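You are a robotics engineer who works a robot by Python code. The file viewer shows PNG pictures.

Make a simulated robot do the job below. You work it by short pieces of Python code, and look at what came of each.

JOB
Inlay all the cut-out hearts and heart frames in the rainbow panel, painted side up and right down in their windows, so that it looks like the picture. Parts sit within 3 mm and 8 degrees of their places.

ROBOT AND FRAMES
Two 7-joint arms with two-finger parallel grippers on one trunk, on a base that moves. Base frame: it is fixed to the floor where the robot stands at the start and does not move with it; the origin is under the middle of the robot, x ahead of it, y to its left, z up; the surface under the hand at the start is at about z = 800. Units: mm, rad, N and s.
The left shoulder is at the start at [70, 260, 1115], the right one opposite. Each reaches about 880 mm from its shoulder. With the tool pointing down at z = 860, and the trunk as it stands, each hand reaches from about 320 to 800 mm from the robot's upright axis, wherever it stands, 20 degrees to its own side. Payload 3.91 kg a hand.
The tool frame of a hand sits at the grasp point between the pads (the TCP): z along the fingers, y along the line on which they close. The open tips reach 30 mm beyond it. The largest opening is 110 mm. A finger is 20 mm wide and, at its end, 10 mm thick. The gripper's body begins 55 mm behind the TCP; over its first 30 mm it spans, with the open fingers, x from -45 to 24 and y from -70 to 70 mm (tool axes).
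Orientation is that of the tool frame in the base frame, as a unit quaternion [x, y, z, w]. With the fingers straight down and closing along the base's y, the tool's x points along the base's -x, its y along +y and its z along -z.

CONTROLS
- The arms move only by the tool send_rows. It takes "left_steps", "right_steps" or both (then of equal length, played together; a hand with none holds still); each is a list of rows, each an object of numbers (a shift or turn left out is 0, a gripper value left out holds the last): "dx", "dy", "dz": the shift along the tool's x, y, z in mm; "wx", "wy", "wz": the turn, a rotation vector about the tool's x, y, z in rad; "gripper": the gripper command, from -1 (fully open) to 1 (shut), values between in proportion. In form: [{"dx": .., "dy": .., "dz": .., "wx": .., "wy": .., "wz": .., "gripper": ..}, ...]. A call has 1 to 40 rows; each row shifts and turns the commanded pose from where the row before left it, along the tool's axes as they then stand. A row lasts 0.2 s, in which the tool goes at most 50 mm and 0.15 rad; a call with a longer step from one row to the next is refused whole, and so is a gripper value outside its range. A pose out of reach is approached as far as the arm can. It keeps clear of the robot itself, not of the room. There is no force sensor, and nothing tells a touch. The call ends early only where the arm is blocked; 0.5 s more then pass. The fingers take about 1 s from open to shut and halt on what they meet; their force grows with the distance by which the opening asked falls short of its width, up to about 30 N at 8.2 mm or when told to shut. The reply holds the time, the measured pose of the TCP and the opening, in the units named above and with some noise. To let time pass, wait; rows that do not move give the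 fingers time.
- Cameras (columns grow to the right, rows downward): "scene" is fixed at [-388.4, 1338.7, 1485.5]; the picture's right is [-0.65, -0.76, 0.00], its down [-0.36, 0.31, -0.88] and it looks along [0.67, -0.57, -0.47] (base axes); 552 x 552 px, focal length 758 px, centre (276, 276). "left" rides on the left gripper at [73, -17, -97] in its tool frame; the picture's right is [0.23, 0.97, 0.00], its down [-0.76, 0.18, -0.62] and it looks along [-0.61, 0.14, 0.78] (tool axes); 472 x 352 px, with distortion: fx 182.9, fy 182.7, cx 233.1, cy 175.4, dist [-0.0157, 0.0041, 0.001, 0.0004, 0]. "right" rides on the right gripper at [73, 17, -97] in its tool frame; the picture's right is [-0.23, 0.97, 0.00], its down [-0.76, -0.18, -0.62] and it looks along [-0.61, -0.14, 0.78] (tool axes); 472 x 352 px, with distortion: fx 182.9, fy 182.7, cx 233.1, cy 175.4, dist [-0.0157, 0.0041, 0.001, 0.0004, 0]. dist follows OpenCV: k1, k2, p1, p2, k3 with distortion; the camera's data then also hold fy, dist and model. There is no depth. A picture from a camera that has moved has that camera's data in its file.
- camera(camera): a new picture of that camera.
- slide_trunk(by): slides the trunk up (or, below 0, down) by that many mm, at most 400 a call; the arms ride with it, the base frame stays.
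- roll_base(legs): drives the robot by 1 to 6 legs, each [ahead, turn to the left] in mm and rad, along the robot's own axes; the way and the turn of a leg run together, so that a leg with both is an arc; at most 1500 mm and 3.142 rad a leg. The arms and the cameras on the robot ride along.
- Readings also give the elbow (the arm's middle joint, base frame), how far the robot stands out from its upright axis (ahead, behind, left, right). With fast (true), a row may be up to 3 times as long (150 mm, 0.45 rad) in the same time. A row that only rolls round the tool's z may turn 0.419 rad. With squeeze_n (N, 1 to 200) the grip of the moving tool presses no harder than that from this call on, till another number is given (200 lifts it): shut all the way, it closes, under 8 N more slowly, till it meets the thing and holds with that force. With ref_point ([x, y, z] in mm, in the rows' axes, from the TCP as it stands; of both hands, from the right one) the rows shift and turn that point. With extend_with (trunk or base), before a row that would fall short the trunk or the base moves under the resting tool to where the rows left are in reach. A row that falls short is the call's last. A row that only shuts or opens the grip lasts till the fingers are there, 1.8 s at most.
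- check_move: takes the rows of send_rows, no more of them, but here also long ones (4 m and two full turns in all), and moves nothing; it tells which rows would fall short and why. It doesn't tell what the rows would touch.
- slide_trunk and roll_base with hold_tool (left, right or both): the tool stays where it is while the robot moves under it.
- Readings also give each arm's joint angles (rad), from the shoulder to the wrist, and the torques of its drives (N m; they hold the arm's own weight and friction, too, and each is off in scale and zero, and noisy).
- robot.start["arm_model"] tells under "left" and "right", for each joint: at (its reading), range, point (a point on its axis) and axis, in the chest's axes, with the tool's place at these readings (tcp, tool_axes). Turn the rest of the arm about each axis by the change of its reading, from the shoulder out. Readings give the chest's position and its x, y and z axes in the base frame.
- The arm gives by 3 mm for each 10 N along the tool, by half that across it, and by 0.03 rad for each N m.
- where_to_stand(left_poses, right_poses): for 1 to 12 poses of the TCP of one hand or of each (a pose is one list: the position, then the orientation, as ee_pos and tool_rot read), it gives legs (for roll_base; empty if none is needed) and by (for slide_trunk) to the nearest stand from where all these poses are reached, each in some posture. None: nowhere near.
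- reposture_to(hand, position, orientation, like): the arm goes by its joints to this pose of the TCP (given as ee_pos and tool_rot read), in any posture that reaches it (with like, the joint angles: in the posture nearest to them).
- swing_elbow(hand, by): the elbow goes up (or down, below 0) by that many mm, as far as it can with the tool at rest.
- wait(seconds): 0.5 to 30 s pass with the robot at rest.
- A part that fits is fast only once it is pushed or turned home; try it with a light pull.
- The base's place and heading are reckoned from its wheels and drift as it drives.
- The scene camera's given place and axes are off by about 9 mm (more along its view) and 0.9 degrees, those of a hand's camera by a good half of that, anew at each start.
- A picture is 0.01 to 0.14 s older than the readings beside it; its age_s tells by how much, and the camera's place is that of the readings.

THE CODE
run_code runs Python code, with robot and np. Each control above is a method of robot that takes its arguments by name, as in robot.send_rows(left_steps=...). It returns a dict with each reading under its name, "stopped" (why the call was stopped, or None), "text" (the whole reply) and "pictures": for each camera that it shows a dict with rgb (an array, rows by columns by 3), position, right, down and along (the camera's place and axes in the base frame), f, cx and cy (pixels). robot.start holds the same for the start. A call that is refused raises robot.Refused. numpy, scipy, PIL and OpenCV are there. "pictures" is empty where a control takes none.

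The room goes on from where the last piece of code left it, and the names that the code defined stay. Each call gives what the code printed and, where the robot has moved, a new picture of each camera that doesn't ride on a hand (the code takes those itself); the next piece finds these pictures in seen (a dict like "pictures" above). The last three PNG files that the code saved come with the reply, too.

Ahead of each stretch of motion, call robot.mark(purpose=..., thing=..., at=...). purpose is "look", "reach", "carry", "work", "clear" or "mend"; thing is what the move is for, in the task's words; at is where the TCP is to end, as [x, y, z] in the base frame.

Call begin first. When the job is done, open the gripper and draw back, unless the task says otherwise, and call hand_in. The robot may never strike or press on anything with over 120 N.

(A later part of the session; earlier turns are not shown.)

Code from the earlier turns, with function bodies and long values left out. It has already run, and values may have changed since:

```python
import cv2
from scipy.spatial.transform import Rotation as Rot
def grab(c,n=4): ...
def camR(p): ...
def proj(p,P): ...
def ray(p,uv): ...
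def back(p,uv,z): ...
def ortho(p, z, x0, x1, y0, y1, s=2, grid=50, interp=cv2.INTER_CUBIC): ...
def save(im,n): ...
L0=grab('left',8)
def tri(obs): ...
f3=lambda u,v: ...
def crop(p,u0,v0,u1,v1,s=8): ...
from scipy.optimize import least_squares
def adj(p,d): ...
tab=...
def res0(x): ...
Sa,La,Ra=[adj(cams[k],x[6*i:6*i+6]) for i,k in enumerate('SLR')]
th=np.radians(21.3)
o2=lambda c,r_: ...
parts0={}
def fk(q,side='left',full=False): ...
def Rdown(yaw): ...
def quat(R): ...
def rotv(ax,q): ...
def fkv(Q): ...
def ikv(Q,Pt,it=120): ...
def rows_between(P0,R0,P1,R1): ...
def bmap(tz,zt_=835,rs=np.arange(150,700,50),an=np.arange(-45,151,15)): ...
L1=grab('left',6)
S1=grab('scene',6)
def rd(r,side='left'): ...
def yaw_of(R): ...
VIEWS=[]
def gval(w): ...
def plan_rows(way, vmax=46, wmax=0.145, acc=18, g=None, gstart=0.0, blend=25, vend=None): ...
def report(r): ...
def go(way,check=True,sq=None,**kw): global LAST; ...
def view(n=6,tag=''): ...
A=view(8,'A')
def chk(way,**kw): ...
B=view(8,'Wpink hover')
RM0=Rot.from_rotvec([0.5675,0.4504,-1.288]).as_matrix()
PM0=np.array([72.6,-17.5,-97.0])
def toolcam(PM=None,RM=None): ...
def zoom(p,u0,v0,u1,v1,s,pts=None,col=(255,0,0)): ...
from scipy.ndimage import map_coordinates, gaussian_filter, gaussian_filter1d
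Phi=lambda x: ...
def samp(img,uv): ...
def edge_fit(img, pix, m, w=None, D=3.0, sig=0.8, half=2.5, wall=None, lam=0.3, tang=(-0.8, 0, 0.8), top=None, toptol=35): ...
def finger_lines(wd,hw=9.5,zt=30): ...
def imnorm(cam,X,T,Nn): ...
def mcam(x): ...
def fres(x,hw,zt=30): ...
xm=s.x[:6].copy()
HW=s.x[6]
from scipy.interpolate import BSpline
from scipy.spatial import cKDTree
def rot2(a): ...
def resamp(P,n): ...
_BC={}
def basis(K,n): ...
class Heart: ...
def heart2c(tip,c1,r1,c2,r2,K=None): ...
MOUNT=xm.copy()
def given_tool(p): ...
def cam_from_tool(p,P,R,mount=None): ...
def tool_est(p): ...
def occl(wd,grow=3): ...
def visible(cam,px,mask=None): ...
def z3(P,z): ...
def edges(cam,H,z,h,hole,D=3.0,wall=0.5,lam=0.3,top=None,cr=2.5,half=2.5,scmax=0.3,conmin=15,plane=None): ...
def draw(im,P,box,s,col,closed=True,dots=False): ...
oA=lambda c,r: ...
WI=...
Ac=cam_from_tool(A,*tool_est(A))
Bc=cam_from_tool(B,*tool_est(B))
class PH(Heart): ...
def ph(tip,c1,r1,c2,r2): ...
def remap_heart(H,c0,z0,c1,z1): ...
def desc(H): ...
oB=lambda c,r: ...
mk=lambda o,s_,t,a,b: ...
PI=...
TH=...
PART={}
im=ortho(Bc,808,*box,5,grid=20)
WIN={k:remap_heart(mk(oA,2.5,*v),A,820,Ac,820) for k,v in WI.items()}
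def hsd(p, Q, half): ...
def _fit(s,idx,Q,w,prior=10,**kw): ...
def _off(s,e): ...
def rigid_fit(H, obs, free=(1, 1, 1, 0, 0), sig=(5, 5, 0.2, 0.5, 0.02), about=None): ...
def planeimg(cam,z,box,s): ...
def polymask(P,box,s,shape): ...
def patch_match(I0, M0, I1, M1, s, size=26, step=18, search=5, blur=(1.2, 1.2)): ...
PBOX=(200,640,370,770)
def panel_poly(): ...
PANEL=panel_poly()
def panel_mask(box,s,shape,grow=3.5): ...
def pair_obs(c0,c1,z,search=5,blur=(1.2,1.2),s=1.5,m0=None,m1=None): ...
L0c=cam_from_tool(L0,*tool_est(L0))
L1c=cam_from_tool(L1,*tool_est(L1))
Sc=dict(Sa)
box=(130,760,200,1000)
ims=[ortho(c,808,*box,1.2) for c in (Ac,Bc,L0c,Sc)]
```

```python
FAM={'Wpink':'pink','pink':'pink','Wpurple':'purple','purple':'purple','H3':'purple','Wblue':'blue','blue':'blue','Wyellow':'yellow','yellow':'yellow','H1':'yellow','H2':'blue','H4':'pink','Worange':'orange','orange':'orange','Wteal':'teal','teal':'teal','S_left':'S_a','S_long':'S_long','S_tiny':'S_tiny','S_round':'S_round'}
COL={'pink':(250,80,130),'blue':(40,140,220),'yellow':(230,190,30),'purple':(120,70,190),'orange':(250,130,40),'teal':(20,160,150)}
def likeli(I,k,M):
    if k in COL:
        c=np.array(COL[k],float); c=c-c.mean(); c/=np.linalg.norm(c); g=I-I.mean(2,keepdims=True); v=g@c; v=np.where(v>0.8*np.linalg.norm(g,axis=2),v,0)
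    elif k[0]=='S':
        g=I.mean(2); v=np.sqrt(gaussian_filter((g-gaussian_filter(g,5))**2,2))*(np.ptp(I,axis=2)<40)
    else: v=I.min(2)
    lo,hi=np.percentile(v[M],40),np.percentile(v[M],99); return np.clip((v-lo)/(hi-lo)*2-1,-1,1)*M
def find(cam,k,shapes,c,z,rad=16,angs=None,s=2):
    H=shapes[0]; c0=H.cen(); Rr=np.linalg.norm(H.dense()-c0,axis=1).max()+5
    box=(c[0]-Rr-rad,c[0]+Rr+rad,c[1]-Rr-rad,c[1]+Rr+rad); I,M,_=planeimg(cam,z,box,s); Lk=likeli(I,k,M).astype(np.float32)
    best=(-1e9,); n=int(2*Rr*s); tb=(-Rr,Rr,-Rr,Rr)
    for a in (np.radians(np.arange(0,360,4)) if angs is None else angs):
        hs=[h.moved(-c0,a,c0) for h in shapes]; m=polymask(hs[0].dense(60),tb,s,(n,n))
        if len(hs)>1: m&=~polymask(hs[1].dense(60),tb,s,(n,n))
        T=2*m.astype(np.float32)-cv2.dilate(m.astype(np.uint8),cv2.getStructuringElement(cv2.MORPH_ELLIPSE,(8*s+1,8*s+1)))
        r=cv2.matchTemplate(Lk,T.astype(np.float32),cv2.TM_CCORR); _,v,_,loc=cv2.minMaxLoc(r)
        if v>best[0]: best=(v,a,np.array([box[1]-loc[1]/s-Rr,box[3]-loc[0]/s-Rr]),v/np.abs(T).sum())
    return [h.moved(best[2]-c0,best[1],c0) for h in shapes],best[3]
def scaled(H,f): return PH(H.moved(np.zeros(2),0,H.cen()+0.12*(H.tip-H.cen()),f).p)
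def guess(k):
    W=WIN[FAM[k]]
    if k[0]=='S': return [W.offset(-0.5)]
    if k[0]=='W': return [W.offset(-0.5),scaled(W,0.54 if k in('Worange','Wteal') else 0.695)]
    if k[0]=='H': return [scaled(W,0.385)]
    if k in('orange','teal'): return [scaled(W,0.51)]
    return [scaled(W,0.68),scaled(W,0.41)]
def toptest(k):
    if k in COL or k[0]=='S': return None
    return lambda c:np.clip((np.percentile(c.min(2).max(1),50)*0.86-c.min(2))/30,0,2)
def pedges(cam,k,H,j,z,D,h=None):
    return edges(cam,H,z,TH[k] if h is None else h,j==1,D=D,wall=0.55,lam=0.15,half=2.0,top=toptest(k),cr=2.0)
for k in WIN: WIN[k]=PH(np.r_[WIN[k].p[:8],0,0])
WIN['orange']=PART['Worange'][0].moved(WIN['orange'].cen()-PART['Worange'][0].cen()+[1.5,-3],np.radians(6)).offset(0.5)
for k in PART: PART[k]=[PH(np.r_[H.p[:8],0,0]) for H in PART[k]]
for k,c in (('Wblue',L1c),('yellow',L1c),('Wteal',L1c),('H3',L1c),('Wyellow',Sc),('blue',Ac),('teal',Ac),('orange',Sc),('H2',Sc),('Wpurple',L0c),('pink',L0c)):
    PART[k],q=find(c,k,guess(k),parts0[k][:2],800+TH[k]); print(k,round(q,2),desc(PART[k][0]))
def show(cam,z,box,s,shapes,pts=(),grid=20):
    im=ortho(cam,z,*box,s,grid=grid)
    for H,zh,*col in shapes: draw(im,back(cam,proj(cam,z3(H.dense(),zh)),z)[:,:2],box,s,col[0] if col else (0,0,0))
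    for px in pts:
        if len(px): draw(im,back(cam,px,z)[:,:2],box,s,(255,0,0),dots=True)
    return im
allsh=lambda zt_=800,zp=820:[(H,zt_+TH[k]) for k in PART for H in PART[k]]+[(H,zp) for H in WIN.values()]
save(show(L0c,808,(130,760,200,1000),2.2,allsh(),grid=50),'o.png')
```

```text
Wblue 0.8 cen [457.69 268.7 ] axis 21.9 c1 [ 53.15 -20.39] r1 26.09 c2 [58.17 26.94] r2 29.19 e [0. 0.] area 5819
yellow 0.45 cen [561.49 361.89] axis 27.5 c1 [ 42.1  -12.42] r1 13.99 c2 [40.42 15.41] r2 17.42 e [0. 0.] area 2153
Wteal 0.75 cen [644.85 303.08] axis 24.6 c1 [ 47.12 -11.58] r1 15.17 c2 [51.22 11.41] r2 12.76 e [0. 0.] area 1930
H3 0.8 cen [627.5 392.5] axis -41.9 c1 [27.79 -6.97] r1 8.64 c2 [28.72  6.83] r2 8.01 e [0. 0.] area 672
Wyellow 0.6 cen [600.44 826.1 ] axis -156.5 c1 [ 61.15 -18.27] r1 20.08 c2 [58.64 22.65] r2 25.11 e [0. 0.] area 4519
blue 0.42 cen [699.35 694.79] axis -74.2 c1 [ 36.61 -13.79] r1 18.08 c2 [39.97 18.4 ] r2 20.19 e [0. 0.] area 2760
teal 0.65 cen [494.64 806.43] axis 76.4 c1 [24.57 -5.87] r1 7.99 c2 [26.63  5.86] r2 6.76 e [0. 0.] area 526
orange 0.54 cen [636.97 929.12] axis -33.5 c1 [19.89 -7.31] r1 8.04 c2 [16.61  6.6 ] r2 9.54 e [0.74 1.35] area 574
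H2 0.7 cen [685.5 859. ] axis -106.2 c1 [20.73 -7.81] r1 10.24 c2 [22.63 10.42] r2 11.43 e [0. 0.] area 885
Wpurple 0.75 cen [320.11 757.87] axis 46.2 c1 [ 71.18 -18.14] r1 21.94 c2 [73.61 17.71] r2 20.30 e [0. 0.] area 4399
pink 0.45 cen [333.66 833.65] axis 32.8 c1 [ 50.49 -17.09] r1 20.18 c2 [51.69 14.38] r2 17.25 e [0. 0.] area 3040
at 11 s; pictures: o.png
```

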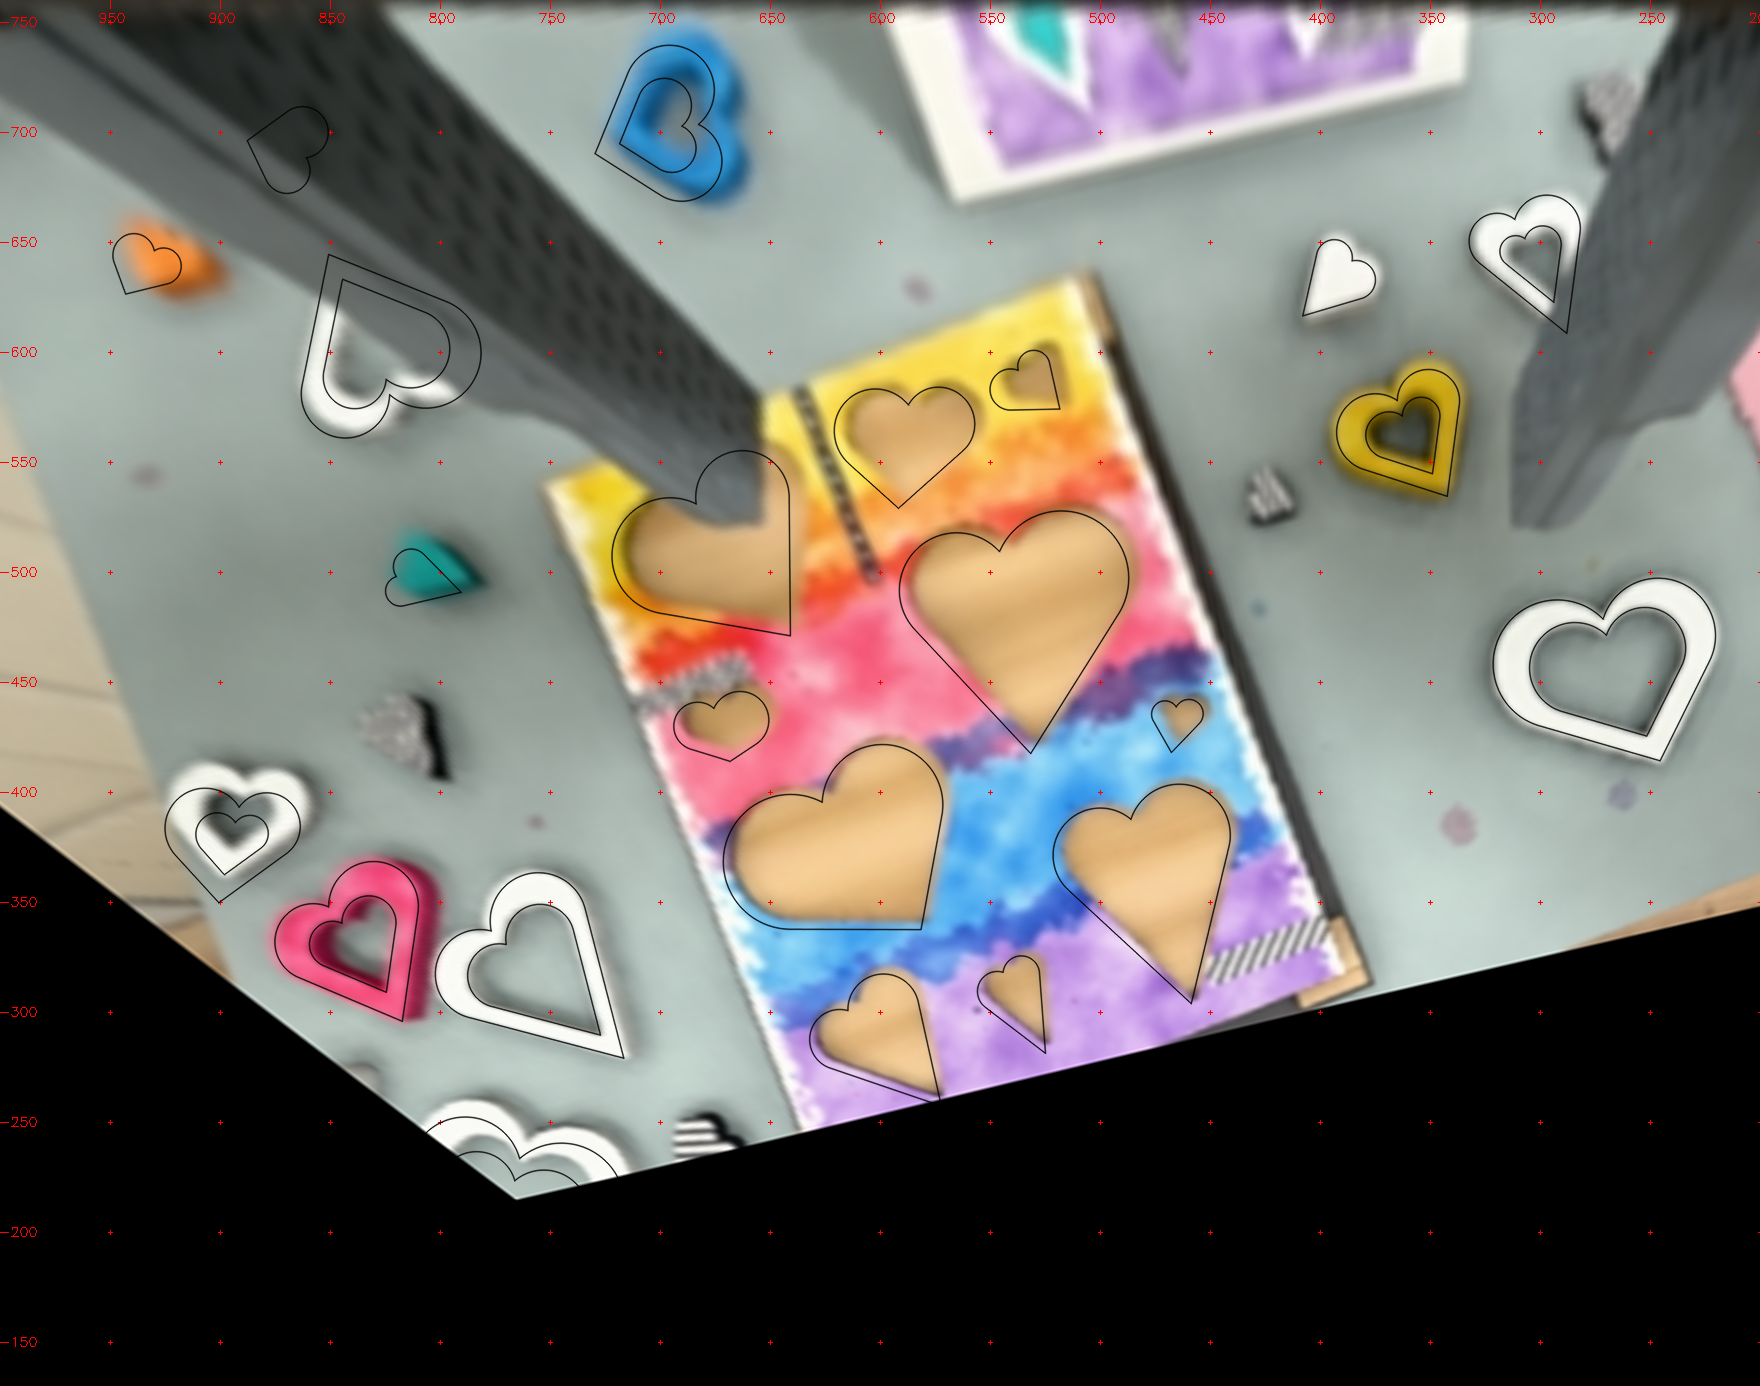

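```python
class BA:
    def __init__(s): s.x={}; s.blocks=[]
    def var(s,k,v,sig=None,mean=None):
        s.x[k]=np.atleast_1d(np.array(v,float))
        if sig is not None:
            m=s.x[k].copy() if mean is None else np.array(mean,float); sg=np.array(sig,float); s.blocks.append(([k],lambda v,m=m,sg=sg:(v-m)/sg,False,'prior'))
    def add(s,keys,f,robust=True,name=''): s.blocks.append((keys,f,robust,name))
    def solve(s,it=6):
        off={};n=0
        for k,v in s.x.items(): off[k]=n; n+=len(v)
        for _ in range(it):
            Hh=np.eye(n)*1e-8; g=np.zeros(n); s.stat={}
            for keys,f,rob,name in s.blocks:
                vs=[s.x[k] for k in keys]; r=f(*vs); Js=[]; ix=[]
                for a,k in enumerate(keys):
                    for i in range(len(vs[a])):
                        v=vs[a].copy(); v[i]+=1e-5; Js.append((f(*vs[:a],v,*vs[a+1:])-r)/1e-5); ix.append(off[k]+i)
                J=np.array(Js).T; w=1/(1+(r/1.5)**2) if rob else np.ones(len(r))
                Hh[np.ix_(ix,ix)]+=J.T@(J*w[:,None]); g[ix]+=J.T@(w*r); s.stat.setdefault(name,[]).append(r)
            dx=-np.linalg.solve(Hh,g)
            for k in s.x: s.x[k]=s.x[k]+dx[off[k]:off[k]+len(s.x[k])]
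        C=np.linalg.inv(Hh); s.sd={k:np.sqrt(np.diag(C))[off[k]:off[k]+len(s.x[k])] for k in s.x}; s.C=C; s.off=off
    def stats(s): return {k:(len(np.concatenate(v)),round(float(1.48*np.median(np.abs(np.concatenate(v)))),2)) for k,v in s.stat.items()}
EC=np.array([420,560,800.])
def vcam(p,mount,dv,ep=None):
    if 'TE' not in p: p['TE']=tool_est(p)
    P,R=p['TE']; P=P+dv[:3]; R=Rot.from_rotvec(dv[3:]).as_matrix()@R
    if ep is not None:
        Re=Rot.from_rotvec(ep[3:]).as_matrix(); P=Re@(P-EC)+EC+ep[:3]; R=Re@R
    return cam_from_tool(p,P,R,mount)
Sbase=dict(Sc)
ST8={'mount':MOUNT.copy(),'hw':[HW],'zt':[800.],'zp':[820.],'ep0':np.zeros(6),'S':np.zeros(6),'th':[8.,12,16]}
def camspec(v):
    if v=='S': return ['S'],lambda d:adj(Sbase,d)
    p=VIEWS[v]
    if p['epoch']==1: return ['mount',('v',v)],lambda m,d:vcam(p,m,d)
    return ['mount',('v',v),'ep%d'%p['epoch']],lambda m,d,e:vcam(p,m,d,e)
def curcam(v):
    ks,f=camspec(v); return f(*[np.array(ST8.get(k,np.zeros(6)),float) for k in ks])
def newBA(vs):
    b=BA(); b.var('mount',ST8['mount'],[4,4,4,.008,.008,.008],np.zeros(6)); b.var('hw',ST8['hw'],1); b.var('zt',ST8['zt'],10); b.var('zp',ST8['zp'],10); b.var('th',ST8['th'],1,[8,12,16])
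    b.var('S',ST8['S'],[20]*3+[.03]*3,np.zeros(6))
    for e in set(VIEWS[v]['epoch'] for v in vs if v!='S')-{1}: b.var('ep%d'%e,ST8.get('ep%d'%e,np.zeros(6)),[20,20,0.3,.0005,.0005,.04],np.zeros(6))
    for v in vs:
        if v!='S': b.var(('v',v),ST8.get(('v',v),np.zeros(6)),[.5]*3+[.0012]*3,np.zeros(6))
    b.add(['mount','hw'],lambda m,h:fres(m,h[0])/1.0,name='finger'); return b
def addpair(b,v0,v1,o,zkey='zp',dz=0,sc=1,name=None):
    k0,f0=camspec(v0); k1,f1=camspec(v1); keys=list(dict.fromkeys(k0+k1+[zkey]))
    def f(*a):
        d=dict(zip(keys,a)); z=d[zkey][0]+dz
        e=(back(f0(*[d[k] for k in k0]),o[0],z)-back(f1(*[d[k] for k in k1]),o[1],z))[:,:2]
        return np.einsum('nij,nj->ni',o[2],e).ravel()/sc
    b.add(keys,f,name=name or 'pair%s-%s'%(v0,v1))
def commit(b):
    global MOUNT
    for k,v in b.x.items(): ST8[k]=v.copy()
    MOUNT=ST8['mount'].copy()
    print(b.stats())
    for k in b.x:
        if k in('mount','S') or str(k)[:2]=='ep' or k[0]=='v': print(k,b.x[k]*[1,1,1,1e3,1e3,1e3],'+-',b.sd[k]*[1,1,1,1e3,1e3,1e3])
        elif k[0]!='shape': print(k,b.x[k],'+-',b.sd[k])
vs=[0,1,2,3,'S']; b=newBA(vs); cams={v:curcam(v) for v in vs}
for v in (0,1,'S'): addpair(b,2,v,pair_obs(cams[2],cams[v],820,search=8),sc=2)
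for k,vv in (('Wpink',[3,'S']),('Worange',[3,0,'S']),('H1',[3,'S']),('Wpurple',[0,'S']),('Wblue',[0,1,'S']),('H3',[0,1,'S']),('Wteal',[1,'S']),('Wyellow',[2,'S'])):
    z=800+TH[k]; px=[]
    for v in vv:
        hs,q=find(cams[v],k,PART[k],PART[k][0].cen(),z,angs=np.radians([-2,0,2])); px.append(proj(cams[v],np.r_[hs[0].cen(),z])[None])
    for i in range(1,len(vv)): addpair(b,vv[0],vv[i],(px[0],px[i],np.eye(2)[None]/0.7),'zt',TH[k],name='cen')
b.solve(); commit(b)
```

```text
{'prior': (48, 0.22), 'finger': (395, 0.16), 'pair2-0': (164, 0.56), 'pair2-1': (6, 0.67), 'pair2-S': (200, 0.93), 'cen': (22, 0.81)}
mount [-4.91 -4.11  0.57  4.92  3.3  -5.37] +- [0.13 0.21 0.21 0.9  0.98 1.53]
hw [9.49] +- [0.06]
zt [797.08] +- [0.61]
zp [817.13] +- [0.57]
th [ 8. 12. 16.] +- [1. 1. 1.]
S [-3.76 -7.72 -4.51 -2.57  0.35 10.21] +- [1.59 1.72 1.02 0.43 0.41 1.57]
ep0 [-2.5   1.42 -0.07  0.02 -0.01  9.95] +- [0.7  0.76 0.28 0.48 0.49 1.59]
('v', 0) [-0.    0.   -0.19  0.01 -0.04  0.01] +- [0.5  0.5  0.38 0.96 1.   1.2 ]
('v', 1) [ 0.05  0.07 -0.13 -0.25  0.01  0.05] +- [0.46 0.47 0.45 1.03 1.11 1.03]
('v', 2) [-0.11 -0.34  0.17  0.17  0.18 -0.15] +- [0.39 0.38 0.35 0.95 0.92 0.99]
('v', 3) [ 0.07  0.28  0.16  0.17 -0.18  0.24] +- [0.45 0.45 0.43 1.18 1.15 1.15]
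at 11 s; pictures: none, as the robot has not moved
```

```python
ZT=float(ST8['zt'][0]); ZP=float(ST8['zp'][0])
old={'Wpink':Bc,'Worange':Bc,'H1':Bc,'Wblue':L1c,'yellow':L1c,'Wteal':L1c,'H3':L1c,'Wyellow':Sc,'blue':Ac,'teal':Ac,'orange':Sc,'H2':Sc,'Wpurple':L0c,'pink':L0c}
cams={v:curcam(v) for v in vs}; newof={id(Bc):3,id(L1c):1,id(Sc):'S',id(Ac):2,id(L0c):0}
for k,c in old.items(): PART[k]=[remap_heart(PH(np.r_[H.p[:8],0,0]),c,800+TH[k],cams[newof[id(c)]],ZT+TH[k]) for H in PART[k]]
for k in WIN: WIN[k]=remap_heart(PH(np.r_[WIN[k].p[:8],0,0]),Ac,820,cams[2],ZP)
PANEL=back(cams[2],proj(Ac,z3(PANEL,820)),ZP)[:,:2]
def wedges(cam,H,z,D): return edges(cam,H,z,4,True,D=D,wall=0.3,lam=0.3,cr=1.5,half=2.0)
def addedge(b,v,key,H,e,zf,zkeys,sig=0.3,biaskey=None,name='edge',sgn=1):
    if len(e['idx'])<6: return
    k0,f0=camspec(v); keys=k0+[key]+zkeys+([biaskey] if biaskey else []); half=(e['idx']>=H.n).astype(int); wt=np.sqrt(np.minimum(e['k'],1.0))
    def f(*a):
        c=f0(*a[:len(k0)]); z=zf(*a[len(k0)+1:len(k0)+1+len(zkeys)])
        return (hsd(a[len(k0)],back(c,e['px'],z)[:,:2],half)*e['k']*sgn-(a[-1][0] if biaskey else 0))/sig*wt
    b.add(keys,f,name=name+str(v))
use={'Wpink':[3,0,'S'],'Worange':[3,0,'S'],'H1':[3,'S'],'Wpurple':[0,3,'S'],'Wblue':[0,1,'S'],'H3':[0,1,'S'],'Wteal':[0,1,'S'],'Wyellow':[2,3,0,'S'],'pink':[0,3,'S'],'yellow':[0,1,'S'],'blue':[0,2,'S']}
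for D in (2.0,1.5,1.25):
    cams={v:curcam(v) for v in vs}; b=newBA(vs); b.var('biasW',ST8.get('biasW',0),0.3,0); b.var('biasS',ST8.get('biasS',0),0.3,0)
    for v in (0,1,'S'): addpair(b,2,v,pair_obs(cams[2],cams[v],ZP,search=2),sc=2)
    for k,vv in use.items():
        ti=TH[k]//4-2
        for j,H in enumerate(PART[k]):
            b.var(('shape',k,j),H.p[:8],3)
            for v in vv:
                if k in COL and j==1 and v!=3: continue
                addedge(b,v,('shape',k,j),H,pedges(cams[v],k,H,j,ZT+ST8['th'][ti],D),lambda z,t,ti=ti:z[0]+t[ti],['zt','th'],sig=0.5 if v=='S' else 0.3,biaskey=None if k in COL else 'biasS' if v=='S' else 'biasW',sgn=-1 if j else 1)
    for k,H in WIN.items():
        b.var(('shape','w',k),H.p[:8],3)
        for v in (0,1,2,'S'): addedge(b,v,('shape','w',k),H,wedges(cams[v],H,ZP,D),lambda z:z[0],['zp'],sig=0.7 if v=='S' else 0.45,name='win')
    b.solve(4)
    for key,v in b.x.items():
        if key[0]=='shape':
            if key[1]=='w': WIN[key[2]]=PH(np.r_[v,0,0])
            else: PART[key[1]][key[2]]=PH(np.r_[v,0,0])
    if D==1.25: commit(b)
    else:
        for k,v in b.x.items(): ST8[k]=v.copy()
    ZT=float(ST8['zt'][0]); ZP=float(ST8['zp'][0])
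for k in use:
    for H in PART[k]: print(k,desc(H))
for k,H in WIN.items(): print('w',k,desc(H))
cams={v:curcam(v) for v in vs}
save(show(cams['S'],ZT+8,(130,760,200,1000),2.2,allsh(ZT,ZP),grid=50),'o.png')
```

```text
{'prior': (290, 0.01), 'finger': (395, 0.16), 'pair2-0': (190, 0.6), 'pair2-1': (16, 0.82), 'pair2-S': (212, 0.93), 'edge3': (1542, 0.24), 'edge0': (2054, 0.25), 'edgeS': (2844, 0.16), 'edge1': (970, 0.23), 'edge2': (499, 0.23), 'win0': (1540, 0.26), 'win2': (1451, 0.22), 'winS': (1575, 0.14), 'win1': (113, 0.24)}
mount [-4.85 -3.92  0.54  5.8   3.15 -4.37] +- [0.1  0.14 0.21 0.66 0.7  1.03]
hw [9.49] +- [0.06]
zt [796.21] +- [0.71]
zp [817.26] +- [0.42]
th [ 9.09 11.92 14.99] +- [0.58 0.58 0.59]
S [-2.83 -7.29 -5.08 -3.03  0.42  9.22] +- [0.96 0.91 0.65 0.24 0.24 0.86]
ep0 [-2.74  1.57 -0.01 -0.07  0.11  9.89] +- [0.61 0.6  0.27 0.47 0.48 1.39]
('v', 0) [-0.    0.   -0.04 -0.4   0.64  0.01] +- [0.5  0.5  0.33 0.75 0.81 1.2 ]
('v', 1) [ 0.17  0.24 -0.39  0.13  0.6   0.8 ] +- [0.39 0.38 0.37 0.86 0.93 0.76]
('v', 2) [-0.44 -0.29  0.15 -0.64 -0.63 -0.47] +- [0.23 0.24 0.28 0.72 0.71 0.7 ]
('v', 3) [ 0.35  0.11  0.27  0.13 -0.6  -0.19] +- [0.32 0.32 0.31 0.82 0.71 0.72]
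biasW [0.24] +- [0.04]
biasS [0.11] +- [0.03]
Wpink cen [208.05 768.12] axis -19.4 c1 [ 75.69 -25.5 ] r1 29.08 c2 [75.34 21.54] r2 25.87 e [0. 0.] area 6619
Wpink cen [205.86 768.65] axis -19.2 c1 [ 53.94 -17.84] r1 21.03 c2 [54.   14.97] r2 18.62 e [0. 0.] area 3380
Worange cen [384.11 896.57] axis -12.0 c1 [ 38.46 -14.27] r1 15.32 c2 [32.21 13.5 ] r2 17.95 e [0. 0.] area 2124
Worange cen [383.08 896.29] axis -11.8 c1 [21.52 -7.72] r1 8.67 c2 [18.12  7.16] r2 10.25 e [0. 0.] area 666
H1 cen [251.99 851.3 ] axis 36.8 c1 [23.73 -7.51] r1 8.89 c2 [23.38  9.06] r2 10.40 e [0. 0.] area 771
Wpurple cen [315.21 760.32] axis 48.8 c1 [ 73.74 -18.72] r1 22.79 c2 [78.13 17.15] r2 19.19 e [0. 0.] area 4507
Wpurple cen [313.28 758.78] axis 48.6 c1 [ 52.72 -12.71] r1 16.54 c2 [55.26 11.76] r2 14.24 e [0. 0.] area 2305
Wblue cen [457.46 268.67] axis 22.8 c1 [ 53.45 -20.47] r1 26.45 c2 [58.65 26.9 ] r2 29.28 e [0. 0.] area 5889
Wblue cen [456.52 268.44] axis 23.0 c1 [ 38.42 -14.02] r1 19.27 c2 [42.1  18.94] r2 21.20 e [0. 0.] area 3036
H3 cen [629.88 394.78] axis -38.4 c1 [29.5  -7.57] r1 9.03 c2 [31.5   6.54] r2 7.17 e [0. 0.] area 695
Wteal cen [645.55 303.15] axis 22.3 c1 [ 48.86 -11.74] r1 14.83 c2 [51.89 11.58] r2 13.06 e [0. 0.] area 1966
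Wteal cen [642.99 303.02] axis 21.6 c1 [28.3  -5.79] r1 8.16 c2 [29.72  6.14] r2 7.51 e [0. 0.] area 606
Wyellow cen [600.31 827.45] axis -155.7 c1 [ 59.54 -18.84] r1 22.62 c2 [58.94 22.41] r2 25.96 e [0. 0.] area 4862
Wyellow cen [601.39 827.96] axis -156.0 c1 [ 41.75 -12.96] r1 16.54 c2 [41.33 15.44] r2 18.78 e [0. 0.] area 2468
pink cen [327.83 838.23] axis 32.9 c1 [ 52.91 -17.73] r1 20.61 c2 [53.24 14.93] r2 18.06 e [0. 0.] area 3258
pink cen [326.29 836.92] axis 33.6 c1 [ 31.18 -10.08] r1 11.97 c2 [31.77  8.65] r2 10.45 e [0. 0.] area 1103
yellow cen [564.7  364.22] axis 30.9 c1 [ 41.94 -13.35] r1 15.80 c2 [40.76 15.57] r2 18.31 e [0. 0.] area 2389
yellow cen [561.73 362.22] axis 27.6 c1 [25.59 -7.55] r1 8.50 c2 [24.56  9.36] r2 10.59 e [0. 0.] area 795
blue cen [705.4 695.3] axis -74.7 c1 [ 36.21 -14.51] r1 18.69 c2 [40.39 18.45] r2 19.95 e [0. 0.] area 2815
blue cen [703.06 696.96] axis -74.2 c1 [22.33 -8.42] r1 11.03 c2 [24.38 11.23] r2 12.32 e [0. 0.] area 1028
w yellow cen [507.49 665.8 ] axis 35.3 c1 [ 60.17 -18.81] r1 22.92 c2 [59.22 22.5 ] r2 26.53 e [0. 0.] area 4981
w orange cen [554.61 583.47] axis -5.7 c1 [ 38.29 -14.62] r1 15.82 c2 [32.42 13.41] r2 17.95 e [0. 0.] area 2169
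w S_a cen [579.84 527.91] axis 45.6 c1 [22.54 -6.07] r1 7.56 c2 [22.72  8.28] r2 9.34 e [0. 0.] area 619
w pink cen [479.12 531.59] axis 8.2 c1 [ 76.03 -25.58] r1 29.34 c2 [75.68 21.79] r2 26.29 e [0. 0.] area 6740
w S_round cen [428.3  663.27] axis 17.0 c1 [16.31 -9.6 ] r1 12.62 c2 [18.76  9.19] r2 10.83 e [0. 0.] area 920
w blue cen [373.7  610.32] axis 37.9 c1 [ 54.22 -20.46] r1 27.05 c2 [59.49 27.23] r2 29.93 e [0. 0.] area 6098
w S_tiny cen [430.44 461.47] axis -7.1 c1 [18.18 -5.83] r1 6.40 c2 [16.86  4.36] r2 5.88 e [0. 0.] area 333
w purple cen [361.46 472.65] axis 18.0 c1 [ 74.31 -18.48] r1 23.15 c2 [78.05 17.24] r2 20.04 e [0. 0.] area 4631
w teal cen [288.87 593.93] axis 43.9 c1 [ 49.03 -11.66] r1 15.47 c2 [52.22 11.75] r2 13.67 e [0. 0.] area 2061
w S_long cen [306.84 532.64] axis 27.4 c1 [36.34 -6.6 ] r1 8.07 c2 [34.84  6.25] r2 8.77 e [0. 0.] area 762
at 11 s; pictures: o.png
```

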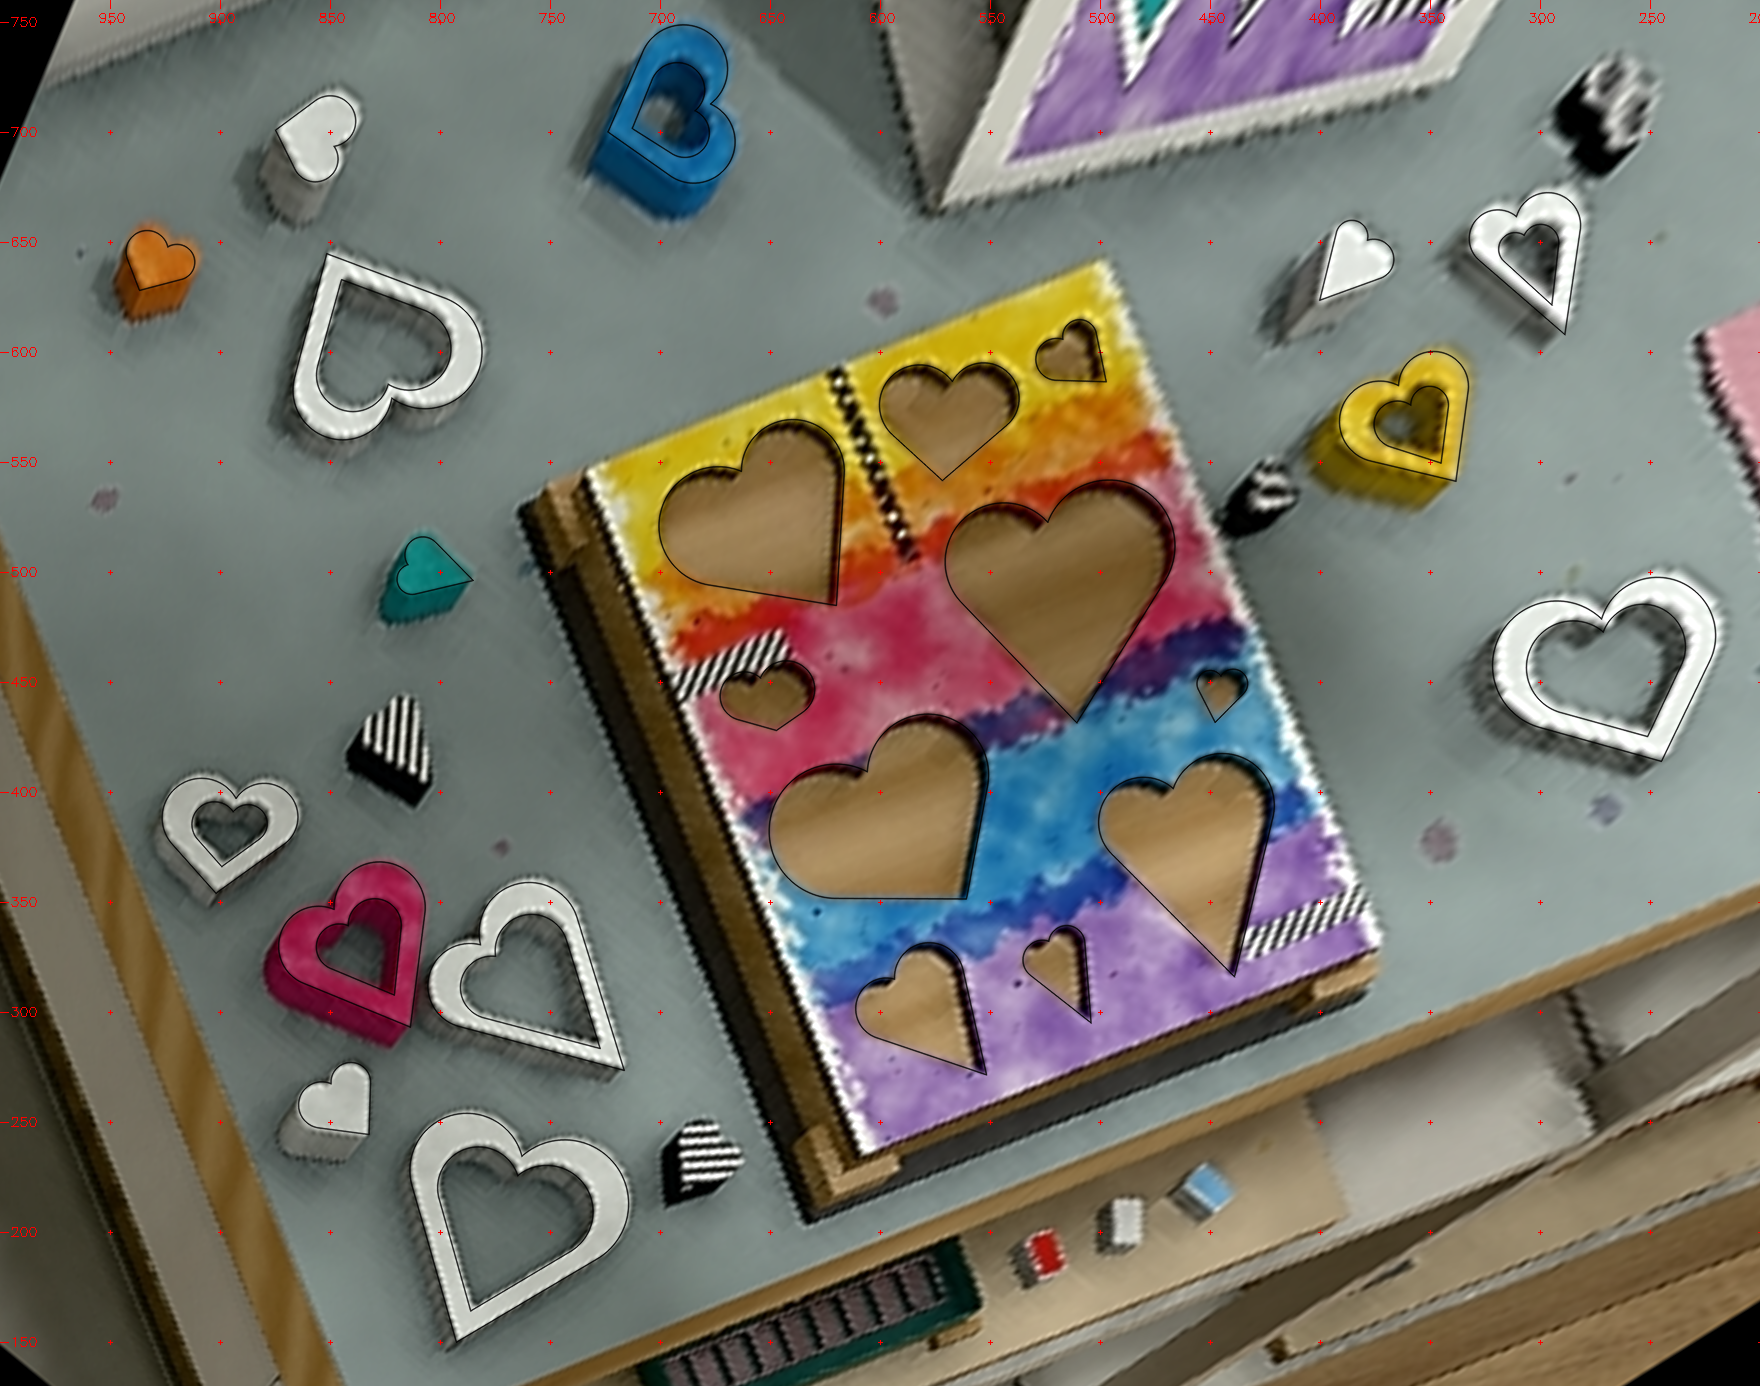

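```python
def wallprof(cam,H,z,hole,hmax=22,minw=0.35,name=''):
    P=H.pts(); Nn=H.nor()*(-1 if hole else 1); X=z3(P,z); px,m,k=imnorm(cam,X,z3(H.tan(),0),z3(Nn,0)); w=((proj(cam,X-[0,0,1.])-px)*m).sum(1)
    ok=(w>minw)&H.away(5)&visible(cam,px)&visible(cam,proj(cam,X-[0,0,hmax]))
    hs=np.arange(-5,hmax,0.25); I=samp(cam['rgbf'],proj(cam,X[ok][:,None]-hs[None,:,None]*np.array([0,0,1.])))
    g=np.linalg.norm(np.gradient(I,axis=1),axis=2).mean(0); from scipy.signal import find_peaks
    pk=find_peaks(gaussian_filter1d(g,1.5),prominence=0.3)[0]; print(name,ok.sum(),'px/mm %.2f'%w[ok].mean(),[(hs[i],round(float(g[i]),1)) for i in pk])
    return hs,I.mean(0)
TOP={k:float(ZT+ST8['th'][TH[k]//4-2]) for k in TH}
for k,v in (('pink',3),('Worange',3),('Wpurple',3),('H1',3),('pink','S'),('H1','S'),('Wpink','S'),('Wpurple','S'),('blue','S'),('blue',2),('Wyellow','S')):
    if k in PART: hs,I=wallprof(cams[v],PART[k][0],TOP[k],False,name=(k,v),minw=0.2)
for k in ('pink','blue','purple','yellow','teal'):
    hs,I=wallprof(cams['S'],WIN[k],ZP,True,14,name=('w',k),minw=0.35); print(I[::4].mean(1).round())
for k in ('yellow','pink','orange'):
    hs,I=wallprof(cams[2],WIN[k],ZP,True,14,name=('w',k),minw=0.15); print(I[::4].mean(1).round())
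for o in tab[:6]:
    print(tri([(cams[{'S':'S','L':0}[k]],f3(*uv)) for k,uv in o.items() if k!='R']))
```

```text
('pink', 3) 63 px/mm 0.54 [(np.float64(0.0), 8.6), (np.float64(10.25), 6.8)]
('Worange', 3) 76 px/mm 0.61 [(np.float64(0.25), 12.6), (np.float64(9.25), 1.8), (np.float64(14.0), 2.1)]
('Wpurple', 3) 64 px/mm 0.51 [(np.float64(0.5), 16.1), (np.float64(7.75), 5.7)]
('H1', 3) 24 px/mm 0.46 [(np.float64(0.5), 9.1), (np.float64(10.25), 1.5)]
('pink', 'S') 84 px/mm 0.52 [(np.float64(-0.25), 8.2), (np.float64(10.75), 7.4)]
('H1', 'S') 34 px/mm 0.52 [(np.float64(0.25), 17.2), (np.float64(12.75), 7.1)]
('Wpink', 'S') 89 px/mm 0.43 [(np.float64(0.25), 22.1), (np.float64(8.5), 2.1), (np.float64(17.25), 1.0)]
('Wpurple', 'S') 99 px/mm 0.50 [(np.float64(0.25), 26.6), (np.float64(10.0), 3.3)]
('blue', 'S') 59 px/mm 0.45 [(np.float64(0.25), 8.1), (np.float64(11.0), 10.0)]
('blue', 2) 79 px/mm 0.35 [(np.float64(0.5), 4.4), (np.float64(10.5), 5.1)]
('Wyellow', 'S') 80 px/mm 0.44 [(np.float64(0.25), 22.9), (np.float64(8.0), 3.4)]
('w', 'pink') 65 px/mm 0.44 [(np.float64(0.0), 16.6), (np.float64(4.0), 10.9)]
[ 99. 100. 104. 107. 100.  68.  33.  20.  27.  49.  70.  79.  80.  82.  84.  85.  86.  87.  88.]
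('w', 'blue') 103 px/mm 0.44 [(np.float64(0.0), 15.6), (np.float64(3.75), 14.5)]
[105. 106. 108. 109.  95.  64.  34.  22.  38.  70.  95. 104. 103. 102. 103. 104. 106. 106. 107.]
('w', 'purple') 109 px/mm 0.43 [(np.float64(0.0), 20.1), (np.float64(3.75), 17.7)]
[137. 137. 140. 143. 127.  87.  45.  28.  48.  86. 117. 127. 126. 126. 126. 127. 127. 127. 127.]
('w', 'yellow') 107 px/mm 0.43 [(np.float64(0.25), 18.7), (np.float64(3.75), 12.4)]
[121. 127. 132. 134. 120.  86.  47.  27.  34.  60.  83.  94.  96.  97.  99. 100. 101. 100. 100.]
('w', 'teal') 78 px/mm 0.49 [(np.float64(0.0), 25.2), (np.float64(3.5), 23.6)]
[139. 141. 146. 152. 139.  89.  39.  22.  46.  99. 132. 134. 131. 131. 132. 133. 134. 134. 134.]
('w', 'yellow') 71 px/mm 0.34 [(np.float64(-0.5), 8.6), (np.float64(4.5), 4.3)]
[189. 185. 178. 166. 149. 129. 112. 103. 103. 109. 119. 127. 134. 138. 141. 144. 146. 148. 150.]
('w', 'pink') 83 px/mm 0.28 [(np.float64(-1.0), 4.9), (np.float64(5.0), 3.6)]
[165. 161. 154. 146. 135. 125. 118. 115. 117. 123. 131. 139. 146. 151. 155. 158. 161. 163. 165.]
('w', 'orange') 37 px/mm 0.30 [(np.float64(-0.75), 6.9), (np.float64(4.75), 3.7)]
[181. 177. 169. 157. 143. 128. 115. 107. 107. 112. 120. 128. 135. 141. 145. 148. 151. 153. 156.]
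(array([384.33, 336.04, 797.92]), [0.2, 0.2])
(array([399.4 , 259.68, 797.64]), [0.1, 0.1])
(array([632.95, 591.03, 797.52]), [0.0, 0.0])
(array([541.92, 948.66, 797.71]), [0.7, 0.7])
(array([382.02, 766.82, 797.68]), [0.3, 0.3])
(array([488.15, 171.75, 801.41]), [0.6, 0.6])
at 11 s; pictures: none, as the robot has not moved
```

```python
ZT=797.7
THK={k:{8:7.6,12:10.5,16:13.5}[TH[k]] for k in TH}
def wrap(a): return (a+np.pi)%(2*np.pi)-np.pi
def grips(H):
    out=[]; Nn=H.nor()
    for j,(n,c,r,co,ro) in enumerate(((Nn[0],H.p[5:7],H.p[7],H.p[2:4],H.p[4]),(Nn[-1],H.p[2:4],H.p[4],H.p[5:7],H.p[7]))):
        e=c-n*r; w=n@(H.tip-e); t=np.array([-n[1],n[0]]); t*=np.sign(t@(co-H.tip)); foot=t@(c-H.tip); Ls=t@(co-H.tip)
        g=e+n*w/2
        for sg in (1,-1): out.append(dict(side=j,sg=sg,P=g,yaw=np.arctan2(-sg*n[0],sg*n[1]),w=w,foot=foot,Ls=Ls,off=(g-H.cen())@t))
    return out
def fingers(P,yaw,w,tk=10.5,hw=10.3):
    R=rot2(yaw); out=[]
    for sg in (-1,1):
        c=np.array([[-hw,sg*w/2],[hw,sg*w/2],[hw,sg*(w/2+tk)],[-hw,sg*(w/2+tk)],[-hw,sg*w/2]]); out.append(resamp(c,60)@R.T+P[:2])
    return np.vstack(out)
def clear(F,Hs):
    return min([(float(H.sd(F).min()),k) for k,H in Hs if np.linalg.norm(H.cen()-F.mean(0))<170]+[(99,'')])
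for v in (2,3):
    c=cams[v]; print('true-cmd',c['P']-VIEWS[v]['cmd']['P'],Rot.from_matrix(c['R']@VIEWS[v]['cmd']['R'].T).as_rotvec()*1e3)
H=PART['Wpink'][0]; dA=WIN['pink'].axis()-H.axis()
for g in grips(H):
    Pp=rot2(dA)@(g['P']-H.cen())+WIN['pink'].cen()
    print(g,clear(fingers(g['P'],g['yaw'],110),[(k,PART[k][0]) for k in PART if k!='Wpink']),Pp)
g=grips(H)[1]; print(g['yaw'])
OFF=np.array([1.5,-1.2,0.2])
go([(g['P'][0]-OFF[0],g['P'][1]-OFF[1],855,g['yaw']-0.002),(g['P'][0]-OFF[0],g['P'][1]-OFF[1],ZT+33.5-OFF[2],g['yaw']-0.002)],vend=5,blend=12) if abs(wrap(g['yaw']+1.08))<0.2 else 1/0
C=view(8,'Wpink down'); Cc=cam_from_tool(C,*tool_est(C))
save(show(Cc,TOP['Wpink'],(130,290,690,860),6,[(h,TOP['Wpink']) for h in PART['Wpink']]),'o.png')
save(crop(C,0,0,472,260,3),'c2.png')
```

```text
true-cmd [ 1.09 -1.56  0.28] [-2.12  1.27  7.26]
true-cmd [ 1.26 -1.98  0.34] [-1.09 -2.    2.32]
{'side': 0, 'sg': 1, 'P': array([211.28, 777.89]), 'yaw': np.float64(2.1054431068144512), 'w': np.float64(90.77059584523572), 'foot': np.float64(43.90558194290847), 'Ls': np.float64(74.39261638571014), 'off': np.float64(-6.759759248786591)} (17.503046173999692, 'H1') [477.46 541.75]
{'side': 0, 'sg': -1, 'P': array([211.28, 777.89]), 'yaw': np.float64(-1.036149546775342), 'w': np.float64(90.77059584523572), 'foot': np.float64(43.90558194290847), 'Ls': np.float64(74.39261638571014), 'off': np.float64(-6.759759248786591)} (17.302460286715032, 'H1') [477.46 541.75]
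{'side': 1, 'sg': 1, 'P': array([207.96, 760.38]), 'yaw': np.float64(0.27631749333479044), 'w': np.float64(93.57573019679917), 'foot': np.float64(47.12052953042411), 'Ls': np.float64(73.9649453256446), 'off': np.float64(-2.1972754492833553)} (38.81056004095162, 'H1') [482.63 524.7 ]
{'side': 1, 'sg': -1, 'P': array([207.96, 760.38]), 'yaw': np.float64(-2.8652751602550026), 'w': np.float64(93.57573019679917), 'foot': np.float64(47.12052953042411), 'Ls': np.float64(73.9649453256446), 'off': np.float64(-2.1972754492833553)} (38.832161906726164, 'H1') [482.63 524.7 ]
-1.036149546775342
t=12.2 stopped None P [211.2 778.6 830.2] err [ 1.42 -0.49 -0.8 ] rot err mrad [-0.99 -1.74  2.59] open 109.8 q [ 0.77  2.45 -2.31  1.84 -0.22  0.33  0.8 ] elbow [128.1, 669.5, 1299.9]
at 12 s; pictures: scene, o.png, c2.png
```

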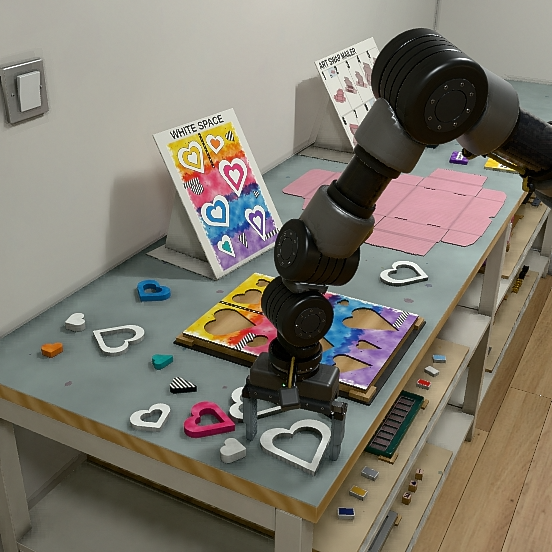

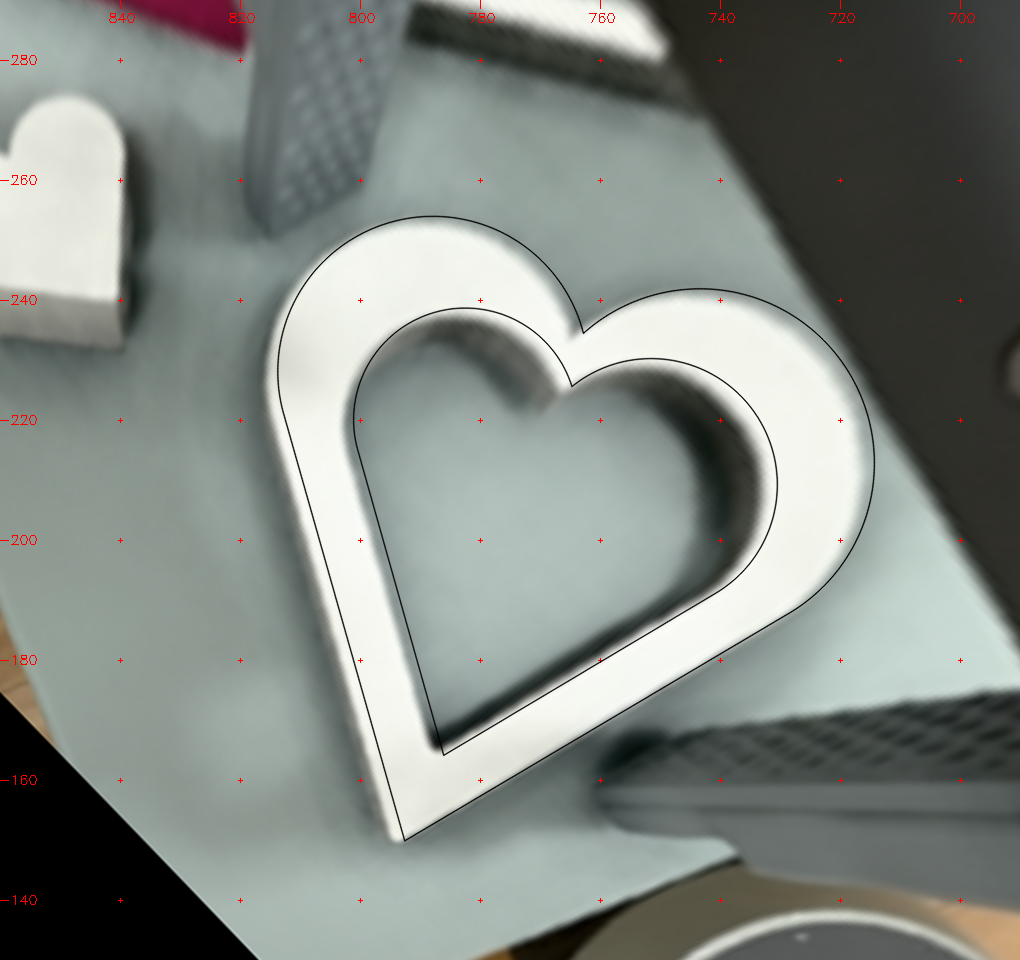

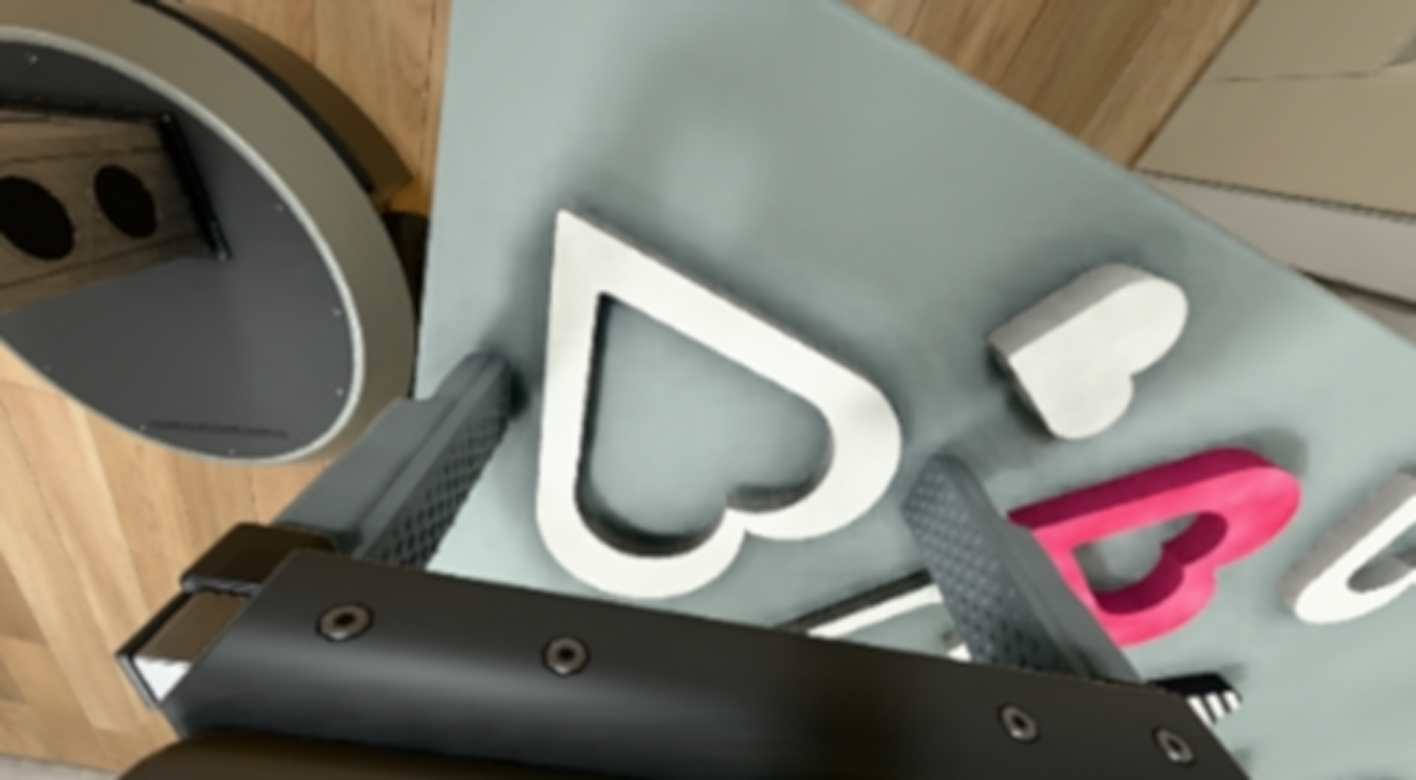

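```python
BW=0.24
def locate(p,items,ep=None,Ds=(4,2,1.25),pairs=None,sp=0.6,verbose=True,x0=None):
    # items: (kind,name,H,j,z). Fits the tool's pose to known outlines.
    x=np.zeros(6) if x0 is None else x0.copy()
    for D in Ds:
        cam=vcam(p,MOUNT,x,ep); obs=[]
        for kind,k,H,j,z in items:
            e=wedges(cam,H,z,D) if kind=='w' else pedges(cam,k,H,j,z,D)
            if len(e['idx'])>5: obs.append((H,z,e,(e['idx']>=H.n).astype(int),0 if kind=='w' or k in COL else BW*(-1 if j else 1),0.5 if kind=='w' else 0.3))
        def f(y):
            c=vcam(p,MOUNT,y,ep); return np.concatenate([y[:3]/sp,y[3:]/0.0012]+[(hsd(H.p,back(c,e['px'],z)[:,:2],h)*e['k']-bb)/sg for H,z,e,h,bb,sg in obs])
        r=least_squares(lambda y:f(y),x,loss='soft_l1',x_scale=[1]*3+[0.003]*3); x=r.x
    cam=vcam(p,MOUNT,x,ep); p['dv']=x
    if verbose: print('dv',x*[1,1,1,1e3,1e3,1e3],'n',len(r.fun),'rms',round(1.48*np.median(np.abs(r.fun[6:])),2),'P',cam['P'],'true-cmd',cam['P']-p['cmd']['P'],Rot.from_matrix(cam['R']@p['cmd']['R'].T).as_rotvec()*1e3)
    return cam
items=[('p',k,H,j,TOP[k]) for k in ('Wpink','H1','pink','Worange') for j,H in enumerate(PART[k])]
Cc=locate(C,items)
print(given_tool(C)[0],C['tcp'])
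for k in ('Wpink','H1','pink'): wallprof(Cc,PART[k][0],TOP[k],False,name=k,minw=0.2)
hs,I=wallprof(Cc,PART['Wpink'][1],TOP['Wpink'],True,name='in',minw=0.4);print(I[::4].mean(1).round())
for j,H in enumerate(PART['Wpink']):
    e=pedges(Cc,'Wpink',H,j,TOP['Wpink'],1.5); h=H.copy(); rr=h.fit(e['idx'],e['Q'],(e['k']/0.3)**2); print(rr.std(),desc(h))
```

```text
dv [ 0.81 -1.62  0.72 -0.79  0.15  0.7 ] n 904 rms 0.37 P [211.67 777.05 830.97] true-cmd [ 1.89 -2.03 -0.03] [-1.83 -1.01  3.14]
[210.52 778.76 830.29] [211.2 778.6 830.2]
Wpink 57 px/mm 0.37 [(np.float64(0.75), 9.1)]
H1 44 px/mm 0.54 [(np.float64(0.25), 9.9), (np.float64(12.75), 3.9)]
pink 63 px/mm 0.85 [(np.float64(0.0), 13.3), (np.float64(10.5), 9.4)]
in 89 px/mm 0.64 [(np.float64(0.25), 20.9), (np.float64(13.0), 4.0)]
[243. 243. 243. 237. 216. 176. 129.  95.  80.  75.  72.  69.  68.  69.  72.  77.  84.  92. 101. 110. 118. 125. 131. 136. 140. 143. 146.]
0.07910342749516053 cen [208.09 768.1 ] axis -19.5 c1 [ 75.89 -25.4 ] r1 29.27 c2 [75.51 21.45] r2 26.13 e [0. 0.] area 6673
0.09382619354970777 cen [205.83 768.74] axis -19.1 c1 [ 53.37 -17.67] r1 20.94 c2 [53.79 14.98] r2 18.48 e [0. 0.] area 3339
at 12 s; pictures: none, as the robot has not moved
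```

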